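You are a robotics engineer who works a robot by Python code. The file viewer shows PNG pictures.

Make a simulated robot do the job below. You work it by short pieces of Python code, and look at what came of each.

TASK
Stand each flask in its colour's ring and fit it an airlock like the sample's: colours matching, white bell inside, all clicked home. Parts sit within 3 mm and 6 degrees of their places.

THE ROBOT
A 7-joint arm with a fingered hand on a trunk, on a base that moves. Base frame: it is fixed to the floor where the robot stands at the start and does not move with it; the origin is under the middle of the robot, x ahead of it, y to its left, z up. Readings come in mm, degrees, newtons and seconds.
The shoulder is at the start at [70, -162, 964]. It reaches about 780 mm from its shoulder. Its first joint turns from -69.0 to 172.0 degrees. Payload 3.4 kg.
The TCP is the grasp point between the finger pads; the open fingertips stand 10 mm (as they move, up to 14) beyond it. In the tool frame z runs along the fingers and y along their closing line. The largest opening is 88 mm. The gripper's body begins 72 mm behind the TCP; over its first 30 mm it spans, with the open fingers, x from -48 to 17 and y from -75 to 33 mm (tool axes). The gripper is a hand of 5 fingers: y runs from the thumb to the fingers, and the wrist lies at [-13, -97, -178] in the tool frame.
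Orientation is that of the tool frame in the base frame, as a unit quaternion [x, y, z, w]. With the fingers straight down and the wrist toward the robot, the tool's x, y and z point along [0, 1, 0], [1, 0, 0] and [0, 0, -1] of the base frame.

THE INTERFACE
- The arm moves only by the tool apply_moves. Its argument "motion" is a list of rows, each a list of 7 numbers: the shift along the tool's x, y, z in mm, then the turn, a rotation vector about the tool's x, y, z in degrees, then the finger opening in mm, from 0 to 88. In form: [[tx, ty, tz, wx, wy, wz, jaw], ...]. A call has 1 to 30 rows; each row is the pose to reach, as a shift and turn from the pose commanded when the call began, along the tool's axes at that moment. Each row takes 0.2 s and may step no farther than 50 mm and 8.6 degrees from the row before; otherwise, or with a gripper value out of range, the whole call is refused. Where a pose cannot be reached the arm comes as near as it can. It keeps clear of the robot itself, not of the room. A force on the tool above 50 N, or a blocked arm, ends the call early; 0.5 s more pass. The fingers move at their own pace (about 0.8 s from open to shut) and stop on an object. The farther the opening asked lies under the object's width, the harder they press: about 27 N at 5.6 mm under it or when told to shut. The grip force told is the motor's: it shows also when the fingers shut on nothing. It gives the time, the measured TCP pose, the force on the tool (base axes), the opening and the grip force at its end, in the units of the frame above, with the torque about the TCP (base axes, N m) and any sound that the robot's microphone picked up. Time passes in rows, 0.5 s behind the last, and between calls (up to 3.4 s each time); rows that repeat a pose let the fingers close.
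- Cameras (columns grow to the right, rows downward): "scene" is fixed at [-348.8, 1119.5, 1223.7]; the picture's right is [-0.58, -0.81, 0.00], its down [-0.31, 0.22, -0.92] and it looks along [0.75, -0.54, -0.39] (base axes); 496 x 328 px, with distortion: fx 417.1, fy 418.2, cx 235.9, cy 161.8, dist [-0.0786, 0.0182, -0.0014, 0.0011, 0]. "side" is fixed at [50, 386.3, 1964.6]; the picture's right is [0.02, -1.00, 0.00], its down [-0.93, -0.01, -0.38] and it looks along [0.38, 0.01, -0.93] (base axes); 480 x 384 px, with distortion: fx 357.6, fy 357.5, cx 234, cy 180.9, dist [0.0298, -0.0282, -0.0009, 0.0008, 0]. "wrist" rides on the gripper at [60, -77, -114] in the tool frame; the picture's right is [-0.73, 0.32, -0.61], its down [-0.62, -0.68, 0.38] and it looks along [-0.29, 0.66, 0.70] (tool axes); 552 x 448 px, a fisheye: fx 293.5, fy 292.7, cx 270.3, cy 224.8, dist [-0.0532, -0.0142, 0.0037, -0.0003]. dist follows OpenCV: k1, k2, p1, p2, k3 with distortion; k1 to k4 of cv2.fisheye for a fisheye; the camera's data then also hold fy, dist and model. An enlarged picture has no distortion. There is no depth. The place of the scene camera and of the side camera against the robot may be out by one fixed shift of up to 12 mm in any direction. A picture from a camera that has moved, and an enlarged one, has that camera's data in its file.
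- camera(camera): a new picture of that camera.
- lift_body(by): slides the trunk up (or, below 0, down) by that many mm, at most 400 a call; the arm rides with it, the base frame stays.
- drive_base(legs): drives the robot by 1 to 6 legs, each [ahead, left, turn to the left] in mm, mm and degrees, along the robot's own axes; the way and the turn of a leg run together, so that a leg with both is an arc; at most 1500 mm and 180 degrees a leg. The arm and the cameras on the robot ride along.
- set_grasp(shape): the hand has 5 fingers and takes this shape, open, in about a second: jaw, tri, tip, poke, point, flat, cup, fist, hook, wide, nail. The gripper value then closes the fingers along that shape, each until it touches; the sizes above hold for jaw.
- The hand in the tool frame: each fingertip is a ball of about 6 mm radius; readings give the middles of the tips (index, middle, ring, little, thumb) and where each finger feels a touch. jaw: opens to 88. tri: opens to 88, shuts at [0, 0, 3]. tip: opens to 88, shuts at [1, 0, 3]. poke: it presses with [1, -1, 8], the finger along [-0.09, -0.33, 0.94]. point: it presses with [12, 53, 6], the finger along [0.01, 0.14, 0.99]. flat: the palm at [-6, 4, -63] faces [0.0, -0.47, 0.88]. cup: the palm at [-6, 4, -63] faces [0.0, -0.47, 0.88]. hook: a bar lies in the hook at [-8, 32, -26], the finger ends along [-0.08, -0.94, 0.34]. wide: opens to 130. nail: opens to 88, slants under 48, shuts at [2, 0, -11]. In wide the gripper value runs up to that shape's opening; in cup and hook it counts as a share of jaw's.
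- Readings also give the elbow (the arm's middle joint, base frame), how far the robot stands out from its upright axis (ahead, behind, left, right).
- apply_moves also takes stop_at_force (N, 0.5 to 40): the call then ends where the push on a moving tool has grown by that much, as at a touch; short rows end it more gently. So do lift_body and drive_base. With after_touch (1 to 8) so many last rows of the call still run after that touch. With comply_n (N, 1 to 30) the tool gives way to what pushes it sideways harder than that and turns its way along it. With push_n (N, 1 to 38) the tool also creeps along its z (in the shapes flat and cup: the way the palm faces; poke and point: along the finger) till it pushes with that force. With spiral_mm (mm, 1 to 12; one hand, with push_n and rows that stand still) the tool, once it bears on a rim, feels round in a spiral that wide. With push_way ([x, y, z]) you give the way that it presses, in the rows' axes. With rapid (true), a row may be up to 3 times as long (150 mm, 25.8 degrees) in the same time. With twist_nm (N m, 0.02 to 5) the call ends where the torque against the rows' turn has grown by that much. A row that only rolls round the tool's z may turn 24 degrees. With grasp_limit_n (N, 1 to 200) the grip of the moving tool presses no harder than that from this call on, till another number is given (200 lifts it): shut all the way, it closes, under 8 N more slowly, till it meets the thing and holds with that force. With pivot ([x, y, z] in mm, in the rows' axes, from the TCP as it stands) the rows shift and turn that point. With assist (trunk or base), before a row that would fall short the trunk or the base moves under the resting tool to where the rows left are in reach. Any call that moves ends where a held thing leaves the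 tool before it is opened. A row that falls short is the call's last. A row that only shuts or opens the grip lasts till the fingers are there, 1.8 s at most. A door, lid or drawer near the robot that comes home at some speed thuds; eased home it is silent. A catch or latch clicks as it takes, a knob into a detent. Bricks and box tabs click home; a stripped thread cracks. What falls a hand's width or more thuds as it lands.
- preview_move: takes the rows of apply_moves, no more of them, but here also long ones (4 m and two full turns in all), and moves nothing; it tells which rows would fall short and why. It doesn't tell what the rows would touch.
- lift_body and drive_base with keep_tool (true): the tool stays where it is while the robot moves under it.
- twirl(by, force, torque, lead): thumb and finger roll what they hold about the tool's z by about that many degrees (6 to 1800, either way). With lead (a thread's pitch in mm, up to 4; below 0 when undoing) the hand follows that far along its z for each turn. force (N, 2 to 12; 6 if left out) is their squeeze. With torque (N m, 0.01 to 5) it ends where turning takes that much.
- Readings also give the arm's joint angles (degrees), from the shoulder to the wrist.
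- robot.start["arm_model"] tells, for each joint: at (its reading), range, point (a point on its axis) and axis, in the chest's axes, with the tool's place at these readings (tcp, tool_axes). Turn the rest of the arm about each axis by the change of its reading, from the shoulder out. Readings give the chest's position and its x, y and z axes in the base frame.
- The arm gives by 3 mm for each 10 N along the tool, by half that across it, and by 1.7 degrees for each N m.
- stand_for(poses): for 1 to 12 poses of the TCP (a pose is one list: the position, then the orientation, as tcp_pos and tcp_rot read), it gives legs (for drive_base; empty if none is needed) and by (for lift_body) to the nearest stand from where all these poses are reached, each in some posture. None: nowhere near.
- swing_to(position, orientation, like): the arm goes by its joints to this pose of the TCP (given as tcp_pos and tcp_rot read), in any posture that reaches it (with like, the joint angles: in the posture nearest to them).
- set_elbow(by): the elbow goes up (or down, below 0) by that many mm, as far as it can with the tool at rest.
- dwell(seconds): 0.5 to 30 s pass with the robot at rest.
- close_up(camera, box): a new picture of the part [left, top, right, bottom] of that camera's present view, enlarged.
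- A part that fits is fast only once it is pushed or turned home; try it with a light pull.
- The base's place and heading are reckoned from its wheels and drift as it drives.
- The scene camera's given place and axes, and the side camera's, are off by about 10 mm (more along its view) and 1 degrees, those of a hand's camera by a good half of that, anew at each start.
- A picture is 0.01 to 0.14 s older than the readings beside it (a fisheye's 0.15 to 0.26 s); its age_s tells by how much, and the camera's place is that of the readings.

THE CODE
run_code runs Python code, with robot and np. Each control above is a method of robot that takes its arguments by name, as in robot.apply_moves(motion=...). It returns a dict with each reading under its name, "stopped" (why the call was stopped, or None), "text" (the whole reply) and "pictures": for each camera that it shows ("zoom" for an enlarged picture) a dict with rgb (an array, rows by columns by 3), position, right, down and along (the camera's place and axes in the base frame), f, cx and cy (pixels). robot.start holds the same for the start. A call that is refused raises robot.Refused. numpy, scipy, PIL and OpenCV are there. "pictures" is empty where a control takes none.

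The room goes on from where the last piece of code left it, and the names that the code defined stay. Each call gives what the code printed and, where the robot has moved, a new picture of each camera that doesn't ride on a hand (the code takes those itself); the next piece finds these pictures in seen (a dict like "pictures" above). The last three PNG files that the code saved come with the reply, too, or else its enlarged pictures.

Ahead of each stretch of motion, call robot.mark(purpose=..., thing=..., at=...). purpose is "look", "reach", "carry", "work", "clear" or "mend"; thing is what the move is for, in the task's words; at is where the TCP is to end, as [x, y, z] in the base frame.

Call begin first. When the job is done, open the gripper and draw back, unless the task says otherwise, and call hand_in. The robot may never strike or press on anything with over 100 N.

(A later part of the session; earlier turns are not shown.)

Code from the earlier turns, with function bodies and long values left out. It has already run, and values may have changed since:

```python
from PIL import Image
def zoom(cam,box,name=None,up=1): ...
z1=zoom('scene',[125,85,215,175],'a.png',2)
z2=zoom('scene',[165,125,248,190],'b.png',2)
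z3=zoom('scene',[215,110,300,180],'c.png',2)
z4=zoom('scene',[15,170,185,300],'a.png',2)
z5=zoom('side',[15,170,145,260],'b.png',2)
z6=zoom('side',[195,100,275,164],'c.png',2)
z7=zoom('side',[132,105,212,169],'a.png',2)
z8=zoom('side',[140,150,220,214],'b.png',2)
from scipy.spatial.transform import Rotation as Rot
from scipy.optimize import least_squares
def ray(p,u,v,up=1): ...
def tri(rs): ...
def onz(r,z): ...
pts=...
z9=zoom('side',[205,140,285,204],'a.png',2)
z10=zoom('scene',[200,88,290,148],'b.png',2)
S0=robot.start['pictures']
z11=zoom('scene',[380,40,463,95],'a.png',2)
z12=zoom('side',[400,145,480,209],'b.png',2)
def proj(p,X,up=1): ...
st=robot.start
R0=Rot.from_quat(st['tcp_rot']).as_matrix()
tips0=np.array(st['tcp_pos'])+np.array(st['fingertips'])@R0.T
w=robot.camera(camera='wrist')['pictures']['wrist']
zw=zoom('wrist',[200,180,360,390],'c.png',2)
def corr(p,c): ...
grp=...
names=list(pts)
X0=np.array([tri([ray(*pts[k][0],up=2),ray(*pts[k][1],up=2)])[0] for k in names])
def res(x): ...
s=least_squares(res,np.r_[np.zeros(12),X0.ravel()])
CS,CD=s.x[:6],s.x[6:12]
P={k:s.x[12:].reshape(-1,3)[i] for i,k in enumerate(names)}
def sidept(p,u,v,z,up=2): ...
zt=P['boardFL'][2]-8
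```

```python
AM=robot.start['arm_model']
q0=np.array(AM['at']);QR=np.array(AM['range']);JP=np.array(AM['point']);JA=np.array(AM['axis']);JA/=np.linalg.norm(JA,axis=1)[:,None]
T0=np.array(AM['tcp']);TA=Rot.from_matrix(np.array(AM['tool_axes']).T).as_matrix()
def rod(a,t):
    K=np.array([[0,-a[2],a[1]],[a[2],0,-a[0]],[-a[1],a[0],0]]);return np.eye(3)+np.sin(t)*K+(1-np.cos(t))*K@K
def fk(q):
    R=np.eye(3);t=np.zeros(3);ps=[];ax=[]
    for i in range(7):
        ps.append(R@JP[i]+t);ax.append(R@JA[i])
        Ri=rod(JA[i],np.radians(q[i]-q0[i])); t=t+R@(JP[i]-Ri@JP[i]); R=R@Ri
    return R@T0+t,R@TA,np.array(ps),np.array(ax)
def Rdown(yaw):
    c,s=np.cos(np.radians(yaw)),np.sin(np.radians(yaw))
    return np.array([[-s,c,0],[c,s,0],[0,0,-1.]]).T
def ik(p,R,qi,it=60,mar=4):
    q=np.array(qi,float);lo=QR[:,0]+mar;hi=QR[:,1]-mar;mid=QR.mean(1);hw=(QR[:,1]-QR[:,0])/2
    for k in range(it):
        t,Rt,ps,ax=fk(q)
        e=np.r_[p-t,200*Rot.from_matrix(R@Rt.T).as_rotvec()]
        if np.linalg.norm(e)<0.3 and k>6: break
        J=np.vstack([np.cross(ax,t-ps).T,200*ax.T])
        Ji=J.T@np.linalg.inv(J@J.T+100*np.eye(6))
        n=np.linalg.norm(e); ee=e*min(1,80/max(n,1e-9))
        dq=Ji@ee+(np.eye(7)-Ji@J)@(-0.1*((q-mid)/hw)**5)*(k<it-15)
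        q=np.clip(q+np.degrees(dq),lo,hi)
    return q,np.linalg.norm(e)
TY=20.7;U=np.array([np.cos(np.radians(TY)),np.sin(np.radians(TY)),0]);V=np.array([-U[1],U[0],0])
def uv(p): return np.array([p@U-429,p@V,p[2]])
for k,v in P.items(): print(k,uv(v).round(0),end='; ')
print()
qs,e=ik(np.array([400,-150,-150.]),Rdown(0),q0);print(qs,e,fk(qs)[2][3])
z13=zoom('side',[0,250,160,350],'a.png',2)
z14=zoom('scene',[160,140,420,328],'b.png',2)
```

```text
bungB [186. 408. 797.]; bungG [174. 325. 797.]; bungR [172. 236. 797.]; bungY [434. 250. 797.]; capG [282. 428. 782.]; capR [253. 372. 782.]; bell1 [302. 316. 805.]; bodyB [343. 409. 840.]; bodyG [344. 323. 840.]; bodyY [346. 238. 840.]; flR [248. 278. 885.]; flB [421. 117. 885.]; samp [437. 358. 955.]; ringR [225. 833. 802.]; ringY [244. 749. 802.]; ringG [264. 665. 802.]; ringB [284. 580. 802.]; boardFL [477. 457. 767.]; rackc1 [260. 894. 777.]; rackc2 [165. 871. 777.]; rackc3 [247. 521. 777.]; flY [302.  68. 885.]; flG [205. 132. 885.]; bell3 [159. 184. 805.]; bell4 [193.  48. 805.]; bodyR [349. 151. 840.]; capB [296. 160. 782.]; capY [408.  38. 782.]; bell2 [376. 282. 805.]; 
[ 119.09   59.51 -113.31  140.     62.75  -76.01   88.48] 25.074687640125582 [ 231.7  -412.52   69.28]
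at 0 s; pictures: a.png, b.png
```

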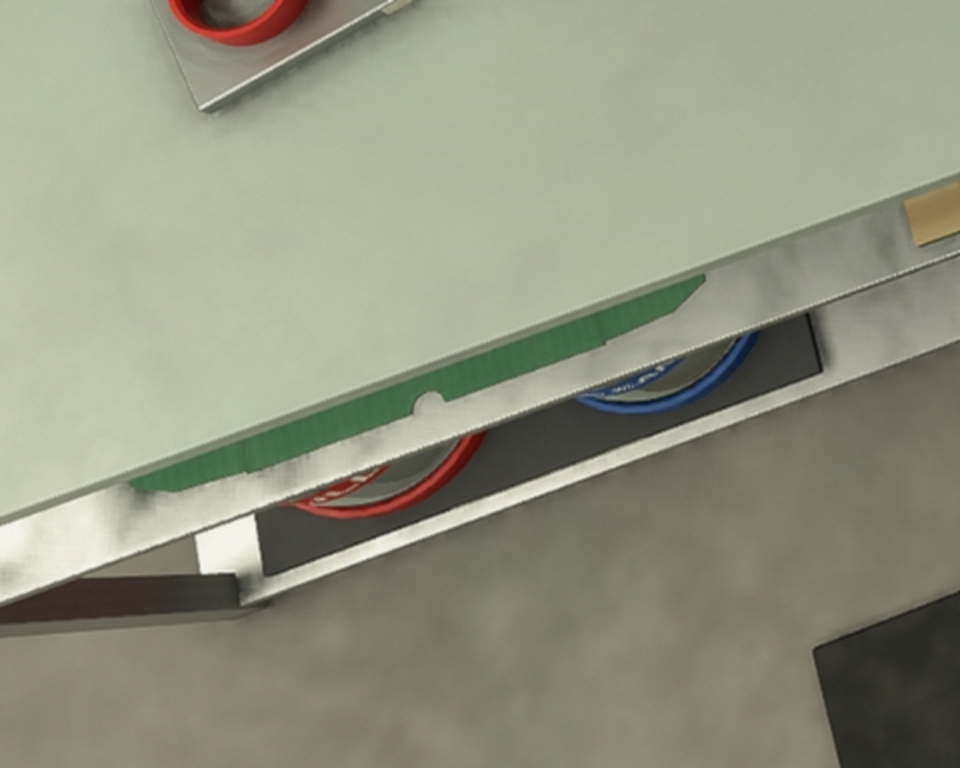

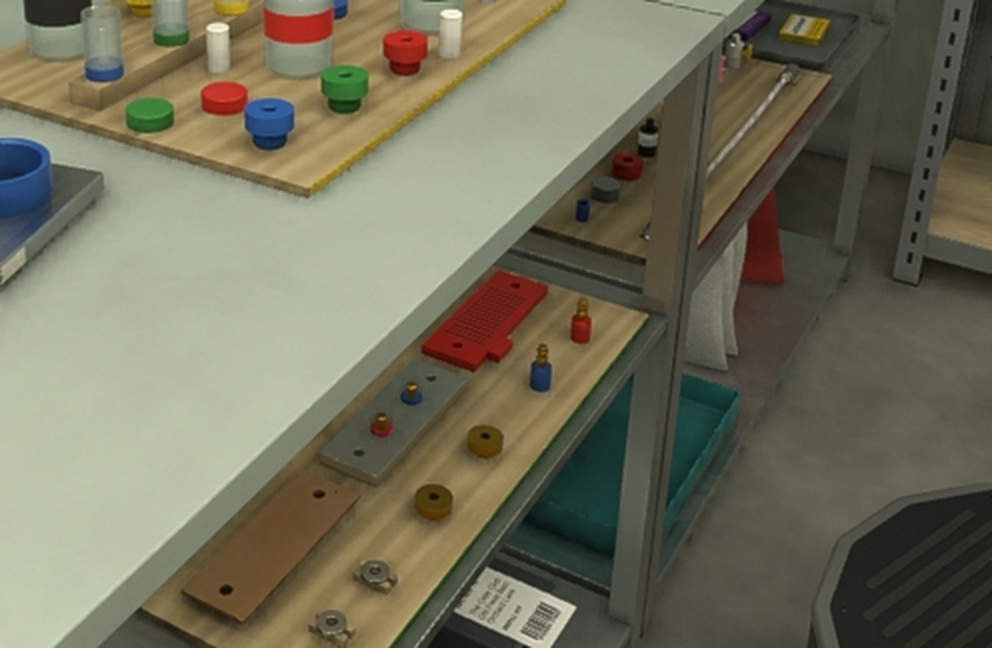

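```python
import time
def Rz(a): return Rot.from_euler('z',a,degrees=True).as_matrix()
def tochest(stand,p):
    bu,bv,hd,cz=stand
    c=U*(429+bu)+V*bv+np.array([0,0,cz]); return Rz(-(TY+hd))@(p-c)
key={'capY':[778,900],'flB':[870,990],'bungY':[790,900],'bell4':[800,900],'bungB':[790,940],'bungR':[790,1020],'ringR':[880,1020],'ringB':[880,1020]}
seeds=[q0,np.array([60,30,-60,70,60,-40,30.]),np.array([70,60,-90,60,90,-40,0.])]
def feas(stand,k,yaw,mar=5):
    for z in key[k]:
        p=P[k].copy();p[2]=z;pc=tochest(stand,p)
        ok=False
        for sd in seeds[:2]:
            q,e=ik(pc,Rdown(yaw-stand[2]),sd,it=35,mar=mar)
            if e<1.5 and q[3]>15: ok=True;break
        if not ok: return False
    return True
t=time.time()
for stand in [(-300,520,0,1080),(-300,480,25,1080),(-300,420,45,1080),(-300,480,25,1160),(-300,420,45,1160)]:
    print(stand)
    for k in key:
        print('  ',k,[y for y in range(-60,91,15) if feas(stand,k,y)])
print(time.time()-t)
```

```text
(-300, 520, 0, 1080)
   capY []
   flB []
   bungY []
   bell4 [-45, -30, -15, 0, 15, 30, 45]
   bungB [-60, -45, -30, -15, 0, 15, 30, 45, 60, 75, 90]
   bungR [15, 30, 45]
   ringR []
   ringB [-30, -15, 0, 15, 30, 45, 60, 75]
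(-300, 480, 25, 1080)
   capY []
   flB [-45, -30, -15, 0]
   bungY [-45, -30, -15, 0, 15, 30]
   bell4 [-60, -45, -30, -15, 0, 15, 30, 45]
   bungB [30, 45, 60, 75, 90]
   bungR [-30, -15, 0, 15, 30, 45, 60, 75]
   ringR [15, 30, 45, 60, 75, 90]
   ringB [-30, -15, 0, 15, 30, 45, 60, 75, 90]
(-300, 420, 45, 1080)
   capY [-60, -45, -30, -15]
   flB [-30, -15, 0, 15]
   bungY [-30, -15, 0, 15, 30, 45]
   bell4 [-60, -45, 0, 15, 30, 45, 60]
   bungB [45, 60, 75, 90]
   bungR [-30, -15, 0, 15, 30, 45, 60, 75]
   ringR [15, 30, 45, 60, 75, 90]
   ringB [30, 45, 60, 75, 90]
(-300, 480, 25, 1160)
   capY []
   flB [-60, -45, -30, -15, 0]
   bungY [-45, -30, -15, 0, 15]
   bell4 [-60, -45, -30, -15, 0, 15, 30]
   bungB [15, 30, 45, 60, 75, 90]
   bungR [-30, -15, 0, 15, 30, 45, 60, 75, 90]
   ringR [0, 15, 30, 45, 60, 75, 90]
   ringB [-30, -15, 0, 15, 30, 45, 60, 75, 90]
(-300, 420, 45, 1160)
   capY [-45, -30]
   flB [-45, -30, -15, 0, 15]
   bungY [-45, -30, -15, 0, 15, 30]
   bell4 [-60, -45, -30, -15, 0, 15, 30, 45, 60]
   bungB [45, 60, 75, 90]
   bungR [15, 30, 45, 60, 75, 90]
   ringR [15, 30, 45, 60, 75, 90]
   ringB [0, 15, 30, 45, 60, 75, 90]
12.987530708312988
at 0 s; pictures: none, as the robot has not moved
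```

```python
for q4 in (2,10,20,30,40,60,90,120,135,144):
    q=q0.copy();q[3]=q4;ps=fk(q)[2];print(q4,round(np.linalg.norm(ps[5]-ps[1])),end=' | ')
print()
def margin(q): 
    m=np.minimum(q-QR[:,0],QR[:,1]-q); m[3]=min(q[3]-20,144-q[3]); return m
def best(stand,k,yaws=range(-60,91,15)):
    out=[]
    for yaw in yaws:
        mm=99
        for z in key[k]:
            p=P[k].copy();p[2]=z;pc=tochest(stand,p);b=-99
            for sd in seeds[:2]:
                q,e=ik(pc,Rdown(yaw-stand[2]),sd,it=40,mar=1)
                if e<1.5: b=max(b,margin(q).min())
            mm=min(mm,b)
            if mm<0:break
        if mm>0: out.append((yaw,int(mm)))
    return out
for stand in [(-290,420,45,1100),(-290,400,55,1100),(-290,440,35,1100),(-290,400,55,1140)]:
    print(stand)
    for k in key: print('  ',k,best(stand,k))
```

```text
2 571 | 10 573 | 20 571 | 30 565 | 40 555 | 60 523 | 90 445 | 120 337 | 135 274 | 144 235 | 
(-290, 420, 45, 1100)
   capY [(-60, 19), (-45, 28), (-30, 28), (-15, 6), (0, 1)]
   flB [(-45, 3), (-30, 15), (-15, 23), (0, 24), (15, 18), (30, 1)]
   bungY [(-30, 8), (-15, 19), (0, 30), (15, 35), (30, 32), (45, 23)]
   bell4 [(-60, 8), (-45, 7), (-30, 5), (-15, 5), (0, 6), (15, 9), (30, 14), (45, 17), (60, 3)]
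   bungB [(45, 4), (60, 10), (75, 16), (90, 22)]
   bungR [(-60, 2), (-45, 2), (-30, 3), (-15, 3), (0, 2), (15, 3), (30, 2), (45, 4), (60, 8), (75, 7), (90, 1)]
   ringR [(0, 1), (15, 1), (30, 4), (45, 11), (60, 15), (75, 17), (90, 14)]
   ringB [(-15, 1), (0, 1), (15, 1), (30, 1), (45, 8), (60, 12), (75, 13), (90, 10)]
(-290, 400, 55, 1100)
   capY [(-60, 26), (-45, 15), (-30, 22), (-15, 24), (0, 11)]
   flB [(-60, 9), (-45, 20), (-30, 27), (-15, 26), (0, 28), (15, 23), (30, 10)]
   bungY [(-45, 7), (-30, 21), (-15, 35), (0, 36), (15, 37), (30, 26), (45, 5), (60, 1)]
   bell4 [(-60, 4), (-45, 2), (30, 4), (45, 11), (60, 9), (75, 1)]
   bungB [(45, 3), (60, 8), (75, 14), (90, 20)]
   bungR [(60, 1), (75, 1), (90, 1)]
   ringR [(0, 1), (15, 1), (30, 2), (45, 9), (60, 14), (75, 16), (90, 15)]
   ringB [(45, 3), (60, 8), (75, 10), (90, 7)]
(-290, 440, 35, 1100)
   capY [(-60, 11), (-45, 18), (-30, 23), (-15, 17)]
   flB [(-30, 4), (-15, 10), (0, 13), (15, 11), (30, 1)]
   bungY [(-45, 2), (-30, 10), (-15, 19), (0, 26), (15, 31), (30, 30), (45, 17)]
   bell4 [(-60, 16), (-45, 13), (-30, 12), (-15, 11), (0, 12), (15, 14), (30, 16), (45, 20), (60, 9)]
   bungB [(30, 3), (45, 7), (60, 13), (75, 19), (90, 20)]
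   bungR [(-45, 2), (-30, 2), (-15, 5), (0, 8), (15, 12), (30, 13), (45, 16), (60, 16), (75, 8), (90, 1)]
   ringR [(15, 1), (30, 7), (45, 12), (60, 17), (75, 17), (90, 13)]
   ringB [(-30, 1), (-15, 1), (0, 1), (15, 1), (30, 5), (45, 11), (60, 15), (75, 15), (90, 11)]
(-290, 400, 55, 1140)
   capY [(-60, 17), (-45, 23), (-30, 2), (-15, 5)]
   flB [(-60, 15), (-45, 27), (-30, 28), (-15, 27), (0, 29), (15, 30), (30, 14)]
   bungY [(-45, 12), (-30, 27), (-15, 40), (0, 38), (15, 17), (30, 6)]
   bell4 [(-60, 3), (-45, 4), (-30, 3), (-15, 2), (0, 1), (15, 1), (30, 5), (45, 12), (60, 4), (75, 1)]
   bungB [(45, 3), (60, 8), (75, 14), (90, 20)]
   bungR [(-60, 1), (60, 1), (75, 1), (90, 3)]
   ringR [(0, 1), (15, 1), (30, 5), (45, 11), (60, 17), (75, 21), (90, 20)]
   ringB [(30, 1), (45, 9), (60, 15), (75, 17), (90, 14)]
at 0 s; pictures: none, as the robot has not moved
```

```python
for stand in [(-290,455,35,1115)]:
    for k in key: print('  ',k,best(stand,k))
def leg(cur,tgt):
    th=np.radians(tgt[2]-cur[2]); D=Rz(-cur[2]-np.degrees(th)/2)@np.array([tgt[0]-cur[0],tgt[1]-cur[1],0])
    if abs(th)>1e-6: D=D*(th/2)/np.sin(th/2)
    return [float(D[0]),float(D[1]),float(np.degrees(th))]
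def tb(u,v,z=0): return U*(429+u)+V*v+np.array([0,0,z])
robot.mark(purpose='reach',thing='red flask',at=tb(240,535,1052).tolist())
r=robot.lift_body(by=140); print(r['text'])
m=tb(-400,200)
r=robot.drive_base(legs=[leg((0,0,0),(m[0],m[1],55.7))]); print(m); print(r['text'])
```

```text
capY [(-60, 5), (-45, 14), (-30, 13), (-15, 3)]
   flB [(-45, 1), (-30, 8), (-15, 13), (0, 16), (15, 13)]
   bungY [(-45, 5), (-30, 13), (-15, 22), (0, 30), (15, 34), (30, 27), (45, 8)]
   bell4 [(-60, 18), (-45, 15), (-30, 14), (-15, 14), (0, 15), (15, 18), (30, 13), (45, 19), (60, 8)]
   bungB [(30, 3), (45, 7), (60, 13), (75, 19), (90, 24)]
   bungR [(-45, 2), (-30, 2), (-15, 6), (0, 8), (15, 9), (30, 11), (45, 15), (60, 18), (75, 10), (90, 1)]
   ringR [(0, 1), (15, 1), (30, 7), (45, 13), (60, 18), (75, 19), (90, 16)]
   ringB [(-30, 1), (-15, 1), (0, 1), (15, 1), (30, 6), (45, 13), (60, 16), (75, 16), (90, 12)]
clock: 2.2
tcp_pos: [480.7, -235.9, 1050.1]
tcp_rot: [0.706, 0.708, 0.0, -0.002]
contact_force: [0.2, -0.1, -0.1]
moment: [0.01, -0.01, -0.01]
finger_gap: 87.8
gripper_force: 0.2
shape: jaw
fingertips: [[4.6, 48.4, 2.2], [-8.3, 50.4, 2.3], [-23.7, 49.8, -0.1], [-36.5, 48.5, -15.7], [0.1, -49.8, 0.3]]
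joint angles: [110.5, 66.3, -89.7, 117.7, 77.2, -80.0, 52.4]
elbow: [209.4, -434.2, 1153.3]
trunk travel left (down, up): [-590.0, 350.0]
robot x, y, heading: [-1.7, 4.2, 0.1]
stands out: [545.0, 261.0, 261.0, 500.0]
chest position: [1.0, -2.1, 1109.8]
chest axes: [[1.0, 0.0, -0.0006], [0.0, 1.0, 0.0021], [0.0006, -0.0021, 1.0]]
[-43.57 197.34   0.  ]
clock: 5.1
tcp_pos: [430.4, 443.3, 1049.9]
tcp_rot: [0.306, 0.952, 0.0, -0.001]
contact_force: [0.2, 0.0, 0.0]
moment: [0.0, 0.04, 0.0]
finger_gap: 87.8
gripper_force: 0.2
shape: jaw
fingertips: [[4.6, 48.4, 2.2], [-8.3, 50.4, 2.3], [-23.7, 49.8, -0.1], [-36.5, 48.5, -15.7], [0.1, -49.8, 0.3]]
joint angles: [110.5, 66.4, -89.7, 117.6, 77.3, -80.1, 52.3]
elbow: [433.9, 110.1, 1152.7]
trunk travel left (down, up): [-587.0, 353.0]
robot x, y, heading: [-39.8, 194.7, 54.5]
stands out: [545.0, 261.0, 261.0, 500.0]
chest position: [-40.1, 190.1, 1109.3]
chest axes: [[0.5828, 0.8126, -0.0004], [-0.8126, 0.5828, 0.0025], [0.0022, -0.0011, 1.0]]
at 5 s; pictures: scene, side
```

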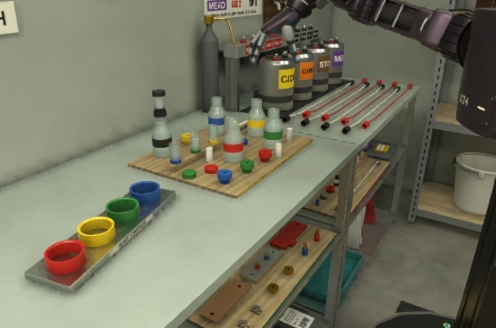

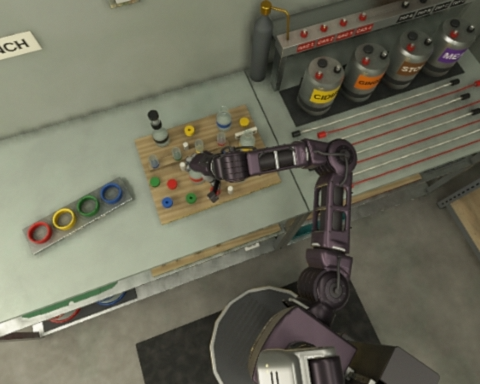

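```python
LOG=[]
def pose(r): return np.array(r['tcp_pos'],float),Rot.from_quat(r['tcp_rot']).as_matrix()
def wpic(name=None,up=2):
    rr=robot.camera(camera='wrist'); w=rr['pictures']['wrist']
    if name: Image.fromarray(w['rgb']).resize((int(552*up),int(448*up)),Image.LANCZOS).save(name)
    return w
wA=wpic('a.png'); rA=r
print(robot.camera(camera='wrist').keys())
m=tb(-290,440)
cur=r['robot x, y, heading']
r=robot.drive_base(legs=[leg(cur,(m[0],m[1],57))]); print(m); print(r['text'])
wB=wpic('b.png'); rB=r
```

```text
dict_keys(['stopped', 'text', 'taken', 'pictures'])
[-25.5  460.73   0.  ]
clock: 7.6
tcp_pos: [429.2, 723.8, 1051.4]
tcp_rot: [0.28, 0.96, 0.007, -0.003]
contact_force: [-0.4, 1.6, -0.5]
moment: [0.01, -0.04, -0.02]
finger_gap: 87.7
gripper_force: 0.1
shape: jaw
fingertips: [[4.6, 48.4, 2.2], [-8.3, 50.4, 2.3], [-23.7, 49.8, -0.1], [-36.5, 48.5, -15.7], [0.1, -49.8, 0.3]]
joint angles: [113.4, 65.1, -88.4, 123.6, 77.5, -83.6, 58.3]
elbow: [444.8, 395.2, 1162.4]
trunk travel left (down, up): [-587.0, 353.0]
robot x, y, heading: [-29.9, 449.2, 56.6]
stands out: [546.0, 260.0, 260.0, 520.0]
chest position: [3.6, 454.5, 1108.8]
chest axes: [[0.5451, 0.8381, -0.0212], [-0.8379, 0.5454, 0.0221], [0.0301, 0.0057, 0.9995]]
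at 8 s; pictures: scene, side, a.png, b.png
```

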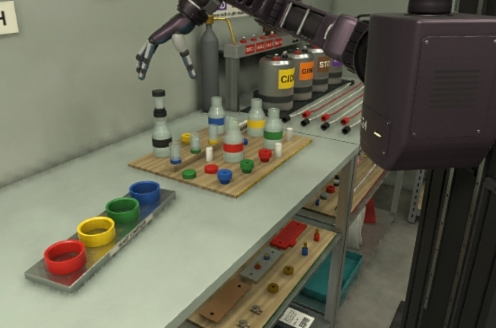

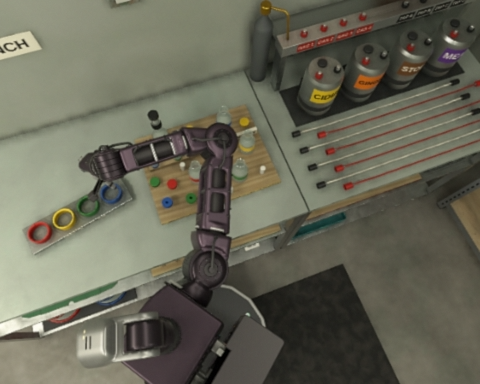

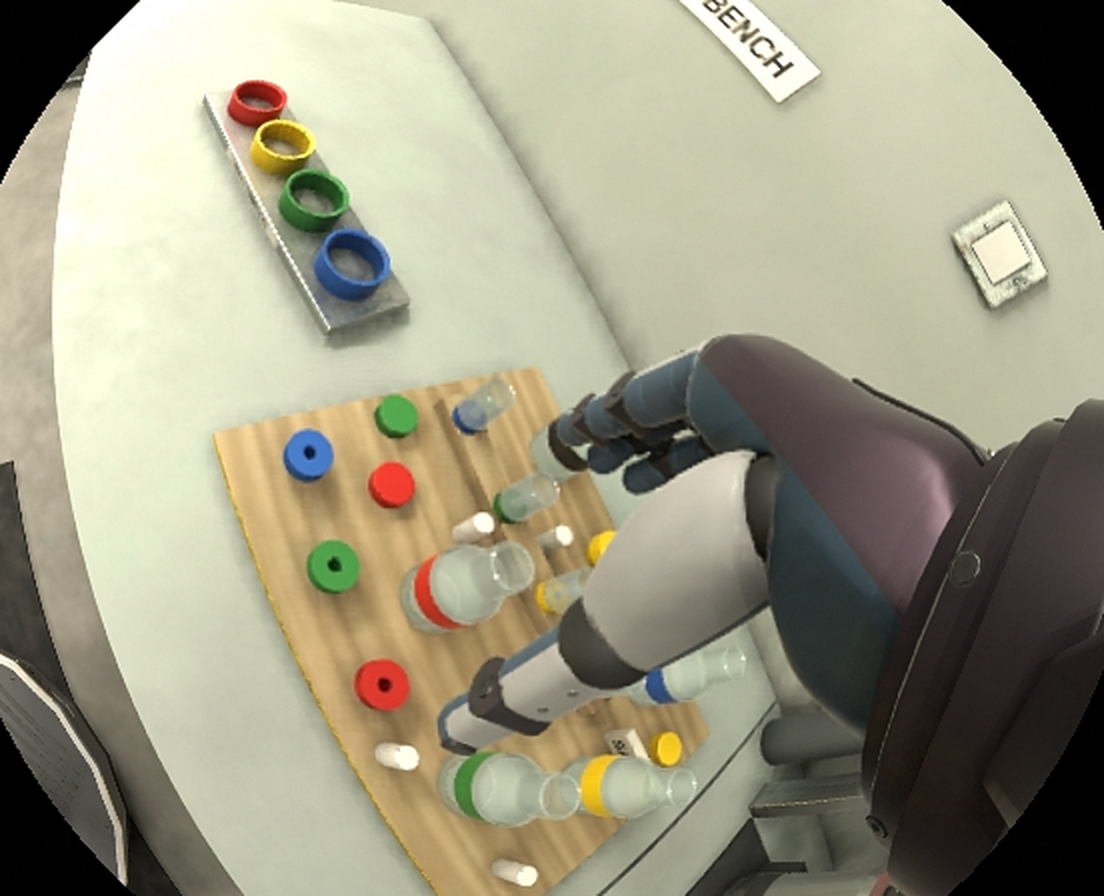

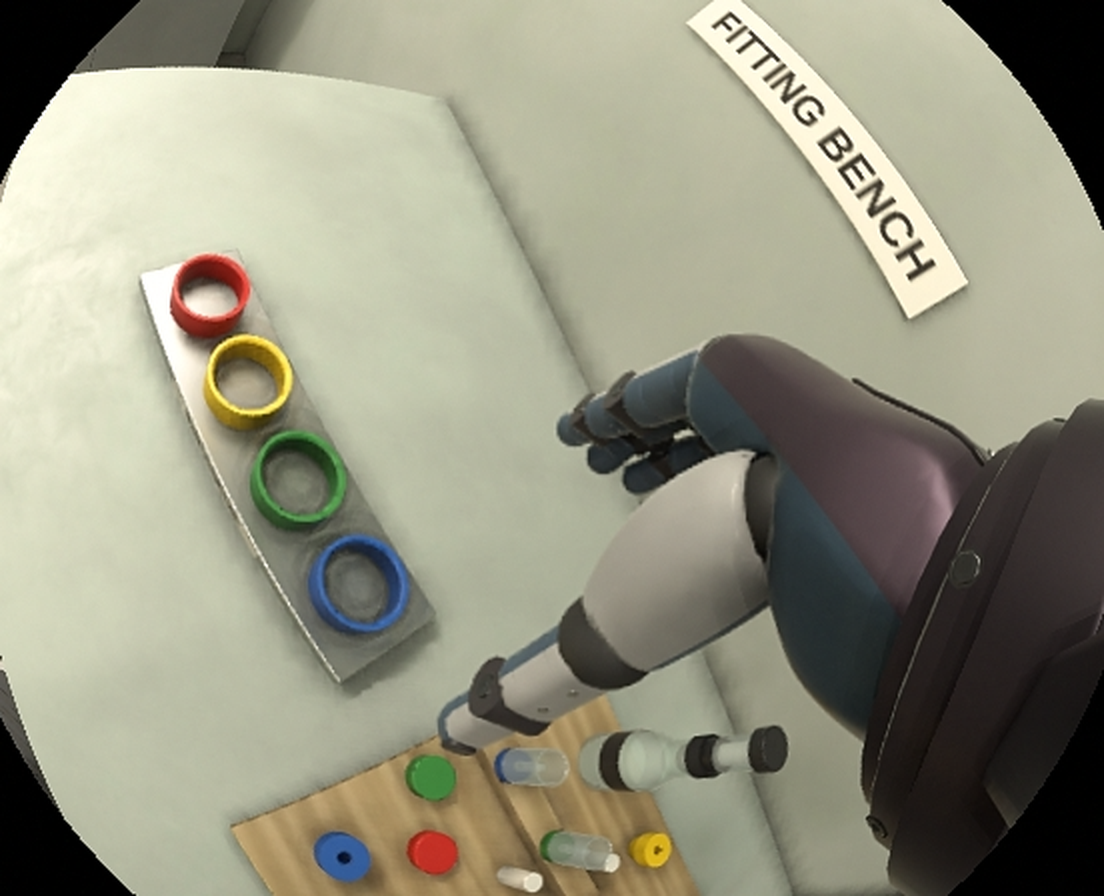

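```python
r=robot.set_grasp(shape='tri'); print(r['text'])
wC=wpic('b.png'); rC=r
z15=zoom('side',[140,250,360,384],'a.png',2)
z16=zoom('scene',[125,0,235,85],'c.png',2)
```

```text
clock: 8.5
tcp_pos: [432.2, 723.2, 1049.6]
tcp_rot: [0.281, 0.96, 0.01, -0.003]
contact_force: [0.6, -0.4, 0.5]
moment: [-0.02, 0.03, 0.0]
finger_gap: 86.4
gripper_force: 0.1
shape: tri
fingertips: [[7.8, 48.8, 1.6], [-7.7, 49.7, 2.9], [-21.1, -6.1, -43.0], [-30.8, -6.4, -46.8], [0.1, -49.8, 0.3]]
joint angles: [113.2, 65.6, -88.2, 123.8, 77.2, -83.3, 58.1]
elbow: [448.9, 388.8, 1160.2]
trunk travel left (down, up): [-587.0, 353.0]
robot x, y, heading: [-29.8, 449.1, 56.7]
stands out: [546.0, 260.0, 260.0, 522.0]
chest position: [4.4, 454.0, 1108.9]
chest axes: [[0.5447, 0.8383, -0.0215], [-0.8381, 0.5451, 0.0228], [0.0309, 0.0056, 0.9995]]
at 9 s; pictures: scene, side, b.png, a.png, c.png
```

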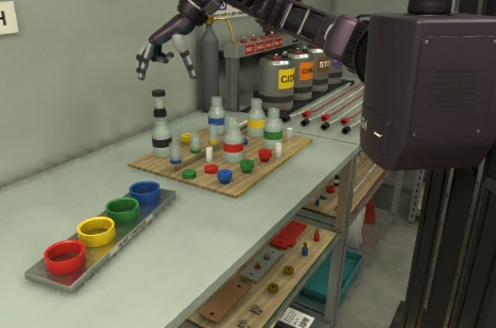

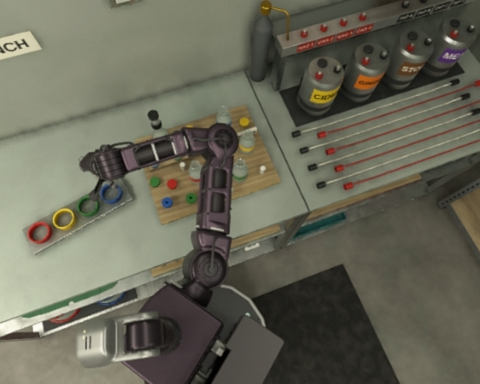

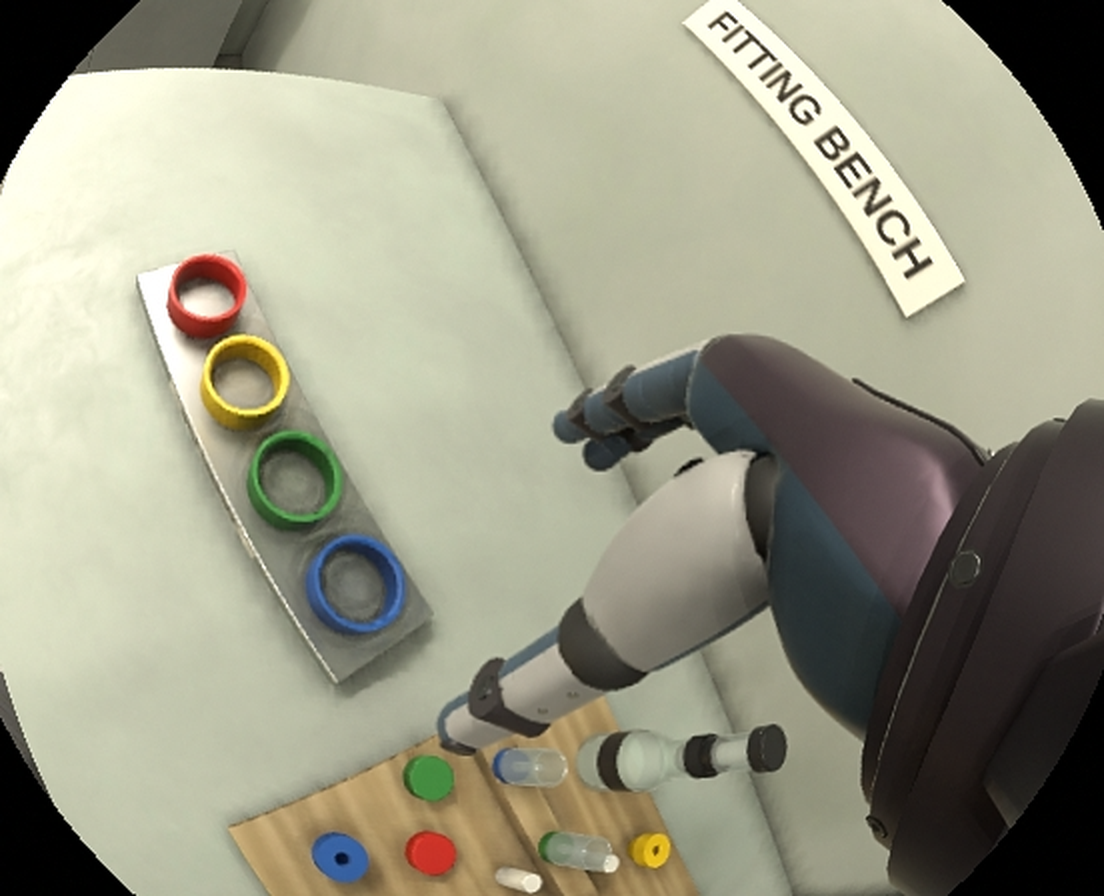

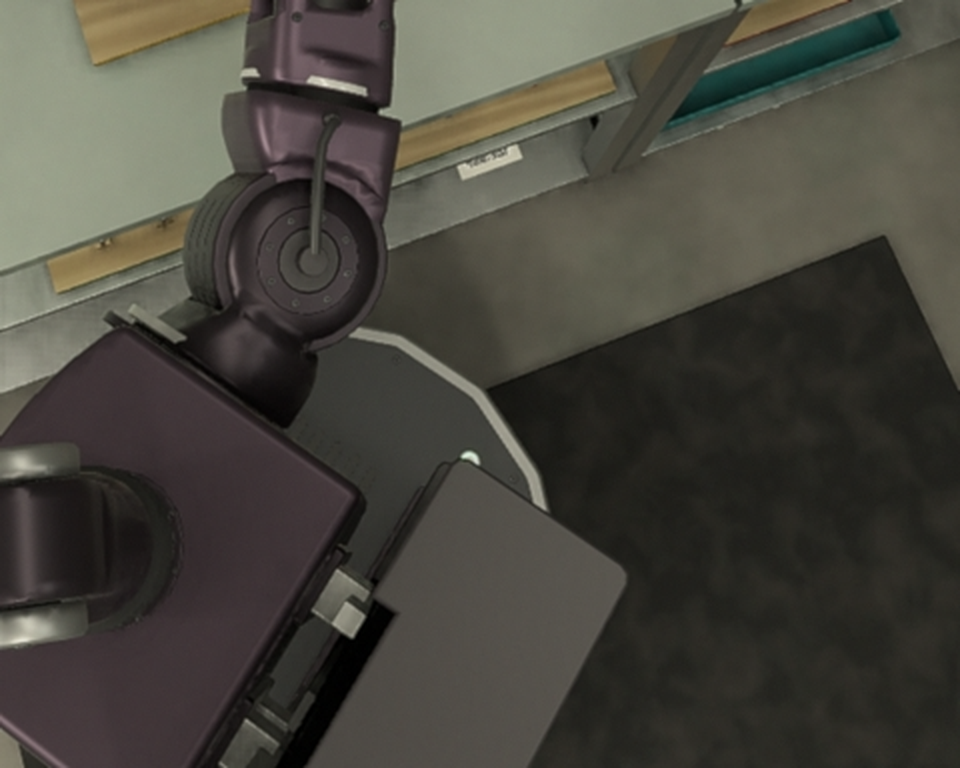

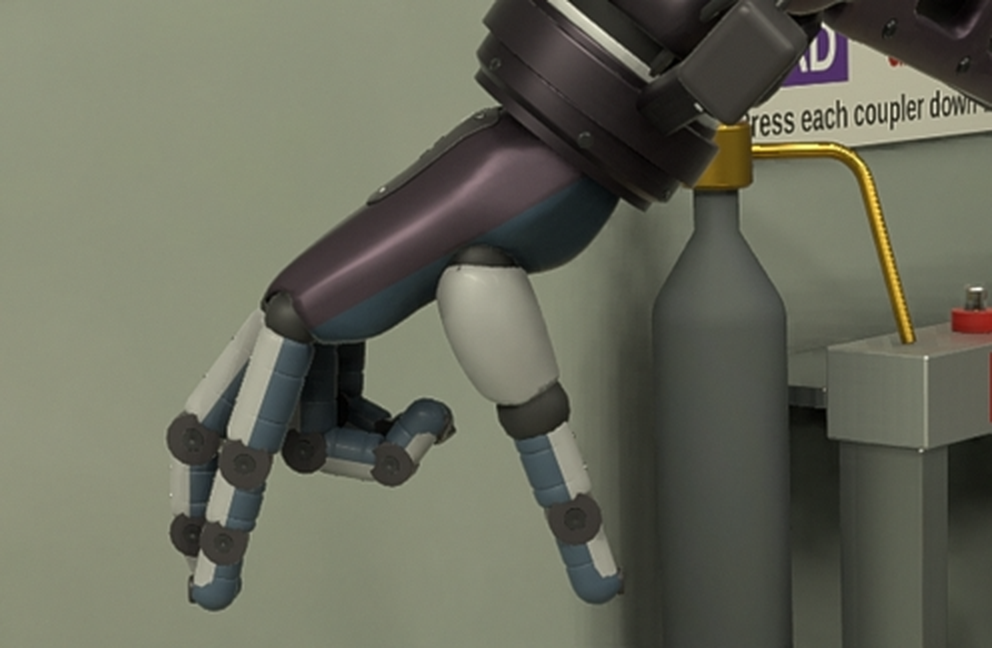

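```python
from scipy.ndimage import map_coordinates, gaussian_filter
from scipy.spatial import ConvexHull
from PIL import ImageDraw
pC,RC=pose(rC); tipsC=pC+np.array(rC['fingertips'])@RC.T
print(proj(corr(z16,CS),tipsC[[0,1,4]],2))
ANG=np.linspace(0,2*np.pi,90,endpoint=False)
def circ_pts(c,r,dz,ax=None,ang=ANG):
    L=np.stack([r*np.cos(ang),r*np.sin(ang),np.full(len(ang),dz)],1)
    if ax is not None: L=L@ax.T
    return c+L
def hull_samples(p,c,circs,ax=None,step=3):
    # returns list of (i,ai,j,aj,t), 2D normals
    Xs=np.vstack([circ_pts(c,r,dz,ax) for r,dz in circs]); uv_=proj(p,Xs); h=ConvexHull(uv_).vertices
    A=[];B=[];T=[];N=[];cen=uv_[h].mean(0)
    for a,b in zip(h,np.roll(h,-1)):
        d=uv_[b]-uv_[a];L=np.linalg.norm(d);n=np.array([d[1],-d[0]])/L
        if n@(uv_[a]-cen)<0:n=-n
        k=max(1,int(L/step))
        for t in (np.arange(k)+.5)/k: A.append(a);B.append(b);T.append(t);N.append(n)
    return np.array(A),np.array(B),np.array(T)[:,None],np.array(N)
def feat(p,col):
    key_='_f'+col
    if key_ in p: return p[key_]
    a=p['rgb'].astype(float);R_,G_,B_=a[...,0],a[...,1],a[...,2];s=R_+G_+B_+30
    if col=='R': f=(R_-G_)/s*2.2
    elif col=='G': f=(G_-R_)/s*3
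    elif col=='B': f=(B_-R_)/s*2.2
    elif col=='Y': f=((R_+G_)/2-B_)/s*3
    elif col=='W': f=(B_)/150
    elif col=='K': f=-s/300
    p[key_]=gaussian_filter(f,0.6); return p[key_]
def edges(p,col,uv_,N,W):
    f=feat(p,col);s=np.arange(-W,W+.01,.25)
    Q=uv_[:,None,:]+s[None,:,None]*N[:,None,:]
    pr=map_coordinates(f,[Q[...,1],Q[...,0]],order=1,mode='nearest')
    g=pr[:,:-6]-pr[:,6:]; ss=s[3:-3]; k=g.argmax(1); st_=g.max(1)
    off=np.zeros(len(k))
    for i in range(len(k)):
        a=max(0,k[i]-5);b=min(len(ss),k[i]+6);w=np.clip(g[i,a:b]-0.5*st_[i],0,None)+1e-9;off[i]=(w*ss[a:b]).sum()/w.sum()
    H,Wd=f.shape
    ok=(st_>0.05)&(k>0)&(k<len(ss)-1)&(uv_[:,0]>2)&(uv_[:,0]<Wd-3)&(uv_[:,1]>2)&(uv_[:,1]<H-3)
    return off,st_,ok
def fit(views,model,x0,col,Ws=(8,5,3,3),prior=None,sel=None):
    # model(x)->(centre,circs,ax)
    x=np.array(x0,float)
    for W in Ws:
        obs=[]
        for p in views:
            c,circs,ax=model(x);A,B,T,N=hull_samples(p,c,circs,ax)
            Xs=np.vstack([circ_pts(c,r,dz,ax) for r,dz in circs]);X3=Xs[A]*(1-T)+Xs[B]*T;u=proj(p,X3)
            off,st_,ok=edges(p,col,u,N,W)
            if sel is not None: ok&=sel(p,u,X3,N)
            obs.append((p,A[ok],B[ok],T[ok],N[ok],(u+off[:,None]*N)[ok],len(ok)))
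        def rs(x):
            c,circs,ax=model(x);Xs=np.vstack([circ_pts(c,r,dz,ax) for r,dz in circs]);o=[]
            for p,A,B,T,N,E,_ in obs:
                if len(A): o.append(((proj(p,Xs[A]*(1-T)+Xs[B]*T)-E)*N).sum(1))
            if prior is not None: o.append(prior(x))
            return np.concatenate(o)
        s=least_squares(rs,x,loss='cauchy',f_scale=max(0.5,W/6));x=s.x
    rr=rs(x)
    return x,dict(med=float(np.median(abs(rr))),inl=int((abs(rr)<1).sum()),n=sum(o[6] for o in obs),obs=obs)
def draw(p,items,name=None,up=2,pts_=None):
    im=Image.fromarray(p['rgb']).resize((int(p['rgb'].shape[1]*up),int(p['rgb'].shape[0]*up)),Image.LANCZOS);d=ImageDraw.Draw(im)
    for it in items:
        c,circs,ax=it[:3]
        for r_,dz in circs:
            for u in proj(p,circ_pts(c,r_,dz,ax,ANG[::2]),up): d.ellipse([u[0]-.8,u[1]-.8,u[0]+.8,u[1]+.8],fill=it[3] if len(it)>3 else (255,0,255))
    if pts_ is not None:
        for u in proj(p,pts_,up): d.line([u[0]-5,u[1],u[0]+5,u[1]],fill=(0,255,255));d.line([u[0],u[1]-5,u[0],u[1]+5],fill=(0,255,255))
    if name: im.save(name)
    return im
sc=lambda z:corr(z,CS); sd=lambda z:corr(z,CD)
cyl=lambda x:(x[:3],[(x[3],0),(x[3],-x[4])],None)
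for k,vs,r_,h_ in [('ringR',(z4,z5),34,25),('ringY',(z4,z5),34,25),('ringG',(z4,z5),34,25),('ringB',(z4,z5),34,25),('capG',(z2,z8),17.5,13),('capR',(z2,z8),17.5,13),('bell1',(z2,z8),8.5,37),('bell3',(z3,z9),8.5,37),('bell4',(z3,z9),8.5,37)]:
    x,i=fit([sc(vs[0]),sd(vs[1])],cyl,[*P[k],r_,h_],k[-1] if k[-1] in 'RGBY' else 'W'); print(k,x,i['med'],i['inl'],i['n'])
for k,vs in [('bungB',(z2,z8)),('bungG',(z2,z8)),('bungR',(z3,z9))]:
    x,i=fit([sc(vs[0]),sd(vs[1])],cyl,[*P[k],17.5,16],k[-1]); print(k,x,i['med'],i['inl'],i['n'])
```

```text
[[260.3  580.75]
 [265.48 574.42]
 [626.52 572.44]]
ringR [ 316.66 1011.01  802.86   33.79   24.87] 0.28195814060608765 205 208
ringY [363.74 939.   804.15  34.31  26.22] 0.7087830297023139 122 206
ringG [413.5  867.56 802.51  33.8   25.03] 0.26035373351625624 165 204
ringB [461.93 795.62 801.7   34.18  24.05] 0.13169572706589153 172 200
capG [513.51 651.81 781.92  17.68  12.27] 0.11397962194064405 194 198
capR [506.64 589.7  781.86  17.82  12.27] 0.08880980001959618 189 198
bell1 [571.38 554.25 806.23   8.84  36.75] 0.17206975808978703 223 236
bell3 [484.1  380.12 806.38   8.8   36.82] 0.18780192049132238 218 230
bell4 [564.7  264.97 806.22   8.77  36.69] 0.12188848835115296 202 230
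bungB [431.61 598.53 797.74  17.85  14.77] 0.2308427587458919 184 202
bungG [449.69 516.71 797.55  17.76  14.98] 0.20397829194762362 180 200
bungR [479.38 432.76 797.51  17.78  15.12] 0.25510423439393615 179 198
at 9 s; pictures: none, as the robot has not moved
```

```python
def wcorr(p,c):
    q=dict(p);M=np.stack([p['right'],p['down'],p['along']],1)
    q['position']=np.array(p['position'])+M@c[:3];M2=M@Rot.from_rotvec(np.radians(c[3:6])).as_matrix()
    q['right'],q['down'],q['along']=M2.T; return q
DIM={'ring':(34,24.5),'cap':(17.75,12.2),'bell':(8.8,36.8),'bung':(17.8,15)}
def kind(k):
    for t in('ring','cap','bell','bung','body','fl','samp'):
        if k.startswith(t): return t
def colr(k): return k[-1] if k[-1] in 'RGBY' else ('W' if k.startswith('bell') else 'K')
# flask band and body collar sizes
for k,vs in [('flR',(z3,z8)),('flG',(z3,z9)),('flY',(z10,z6)),('flB',(z10,z6))]:
    def sel(p,u,X,N): return (N[:,1]>-0.3)
    x,i=fit([sc(vs[0]),sd(vs[1])],cyl,[*P[k][:2],822,26.5,24],k[-1],sel=sel,prior=lambda x:np.array([(x[4]-24)/.1])); print(k,x,i['med'],i['inl'],i['n'],P[k])
for k,vs in [('bodyB',(z2,z8)),('bodyG',(z2,z7)),('bodyY',(z2,z7))]:
    x,i=fit([sc(vs[0]),sd(vs[1])],cyl,[*P[k][:2],796,14.5,9],k[-1],sel=sel,prior=lambda x:np.array([(x[4]-9)/.1])); print(k,x,i['med'],i['inl'],i['n'],P[k])
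c=P['flR'].copy();c[2]=769.6
draw(sc(z3),[(c,[(26.5,0),(26.5,29),(26.5,53),(26.5,62),(15.5,92),(15.5,116),(12.5,116)],None),(P['bungG'],[(17.8,0),(17.8,-15),(12,-15),(12,-28),(4,0)],None)],'a.png')
c=P['bodyB'];c2=P['samp']
draw(sc(z1),[(c,[(14,0),(14.5,-44),(14.5,-53),(3.5,-13)],None),(c2,[(17.75,0),(17.75,-12),(14.5,-46),(17.8,-55),(17.8,-70),(26.5,-185)],None)],'b.png')
```

```text
flR [535.24 499.56 825.87  28.19  24.  ] 0.10793287378020044 110 214 [535.06 499.1  885.46]
flG [546.32 348.01 825.79  28.21  24.  ] 0.09482221318870086 126 212 [546.32 348.06 885.44]
flY [659.6  322.39 825.55  28.17  24.  ] 0.1483213801292856 108 217 [659.78 322.47 885.45]
flB [753.95 410.05 825.47  28.27  24.  ] 0.1922579642066953 107 216 [754.   410.17 885.43]
bodyB [577.05 655.33 796.82  14.71   9.  ] 0.17933061684986645 107 194 [577.58 655.25 839.99]
bodyG [609.37 575.95 796.67  14.69   9.  ] 0.1138576613013692 102 192 [609.37 575.43 839.99]
bodyY [641.69 496.51 796.03  14.78   9.  ] 0.1134105482154415 92 192 [641.09 496.32 839.99]
at 9 s; pictures: a.png, b.png
```

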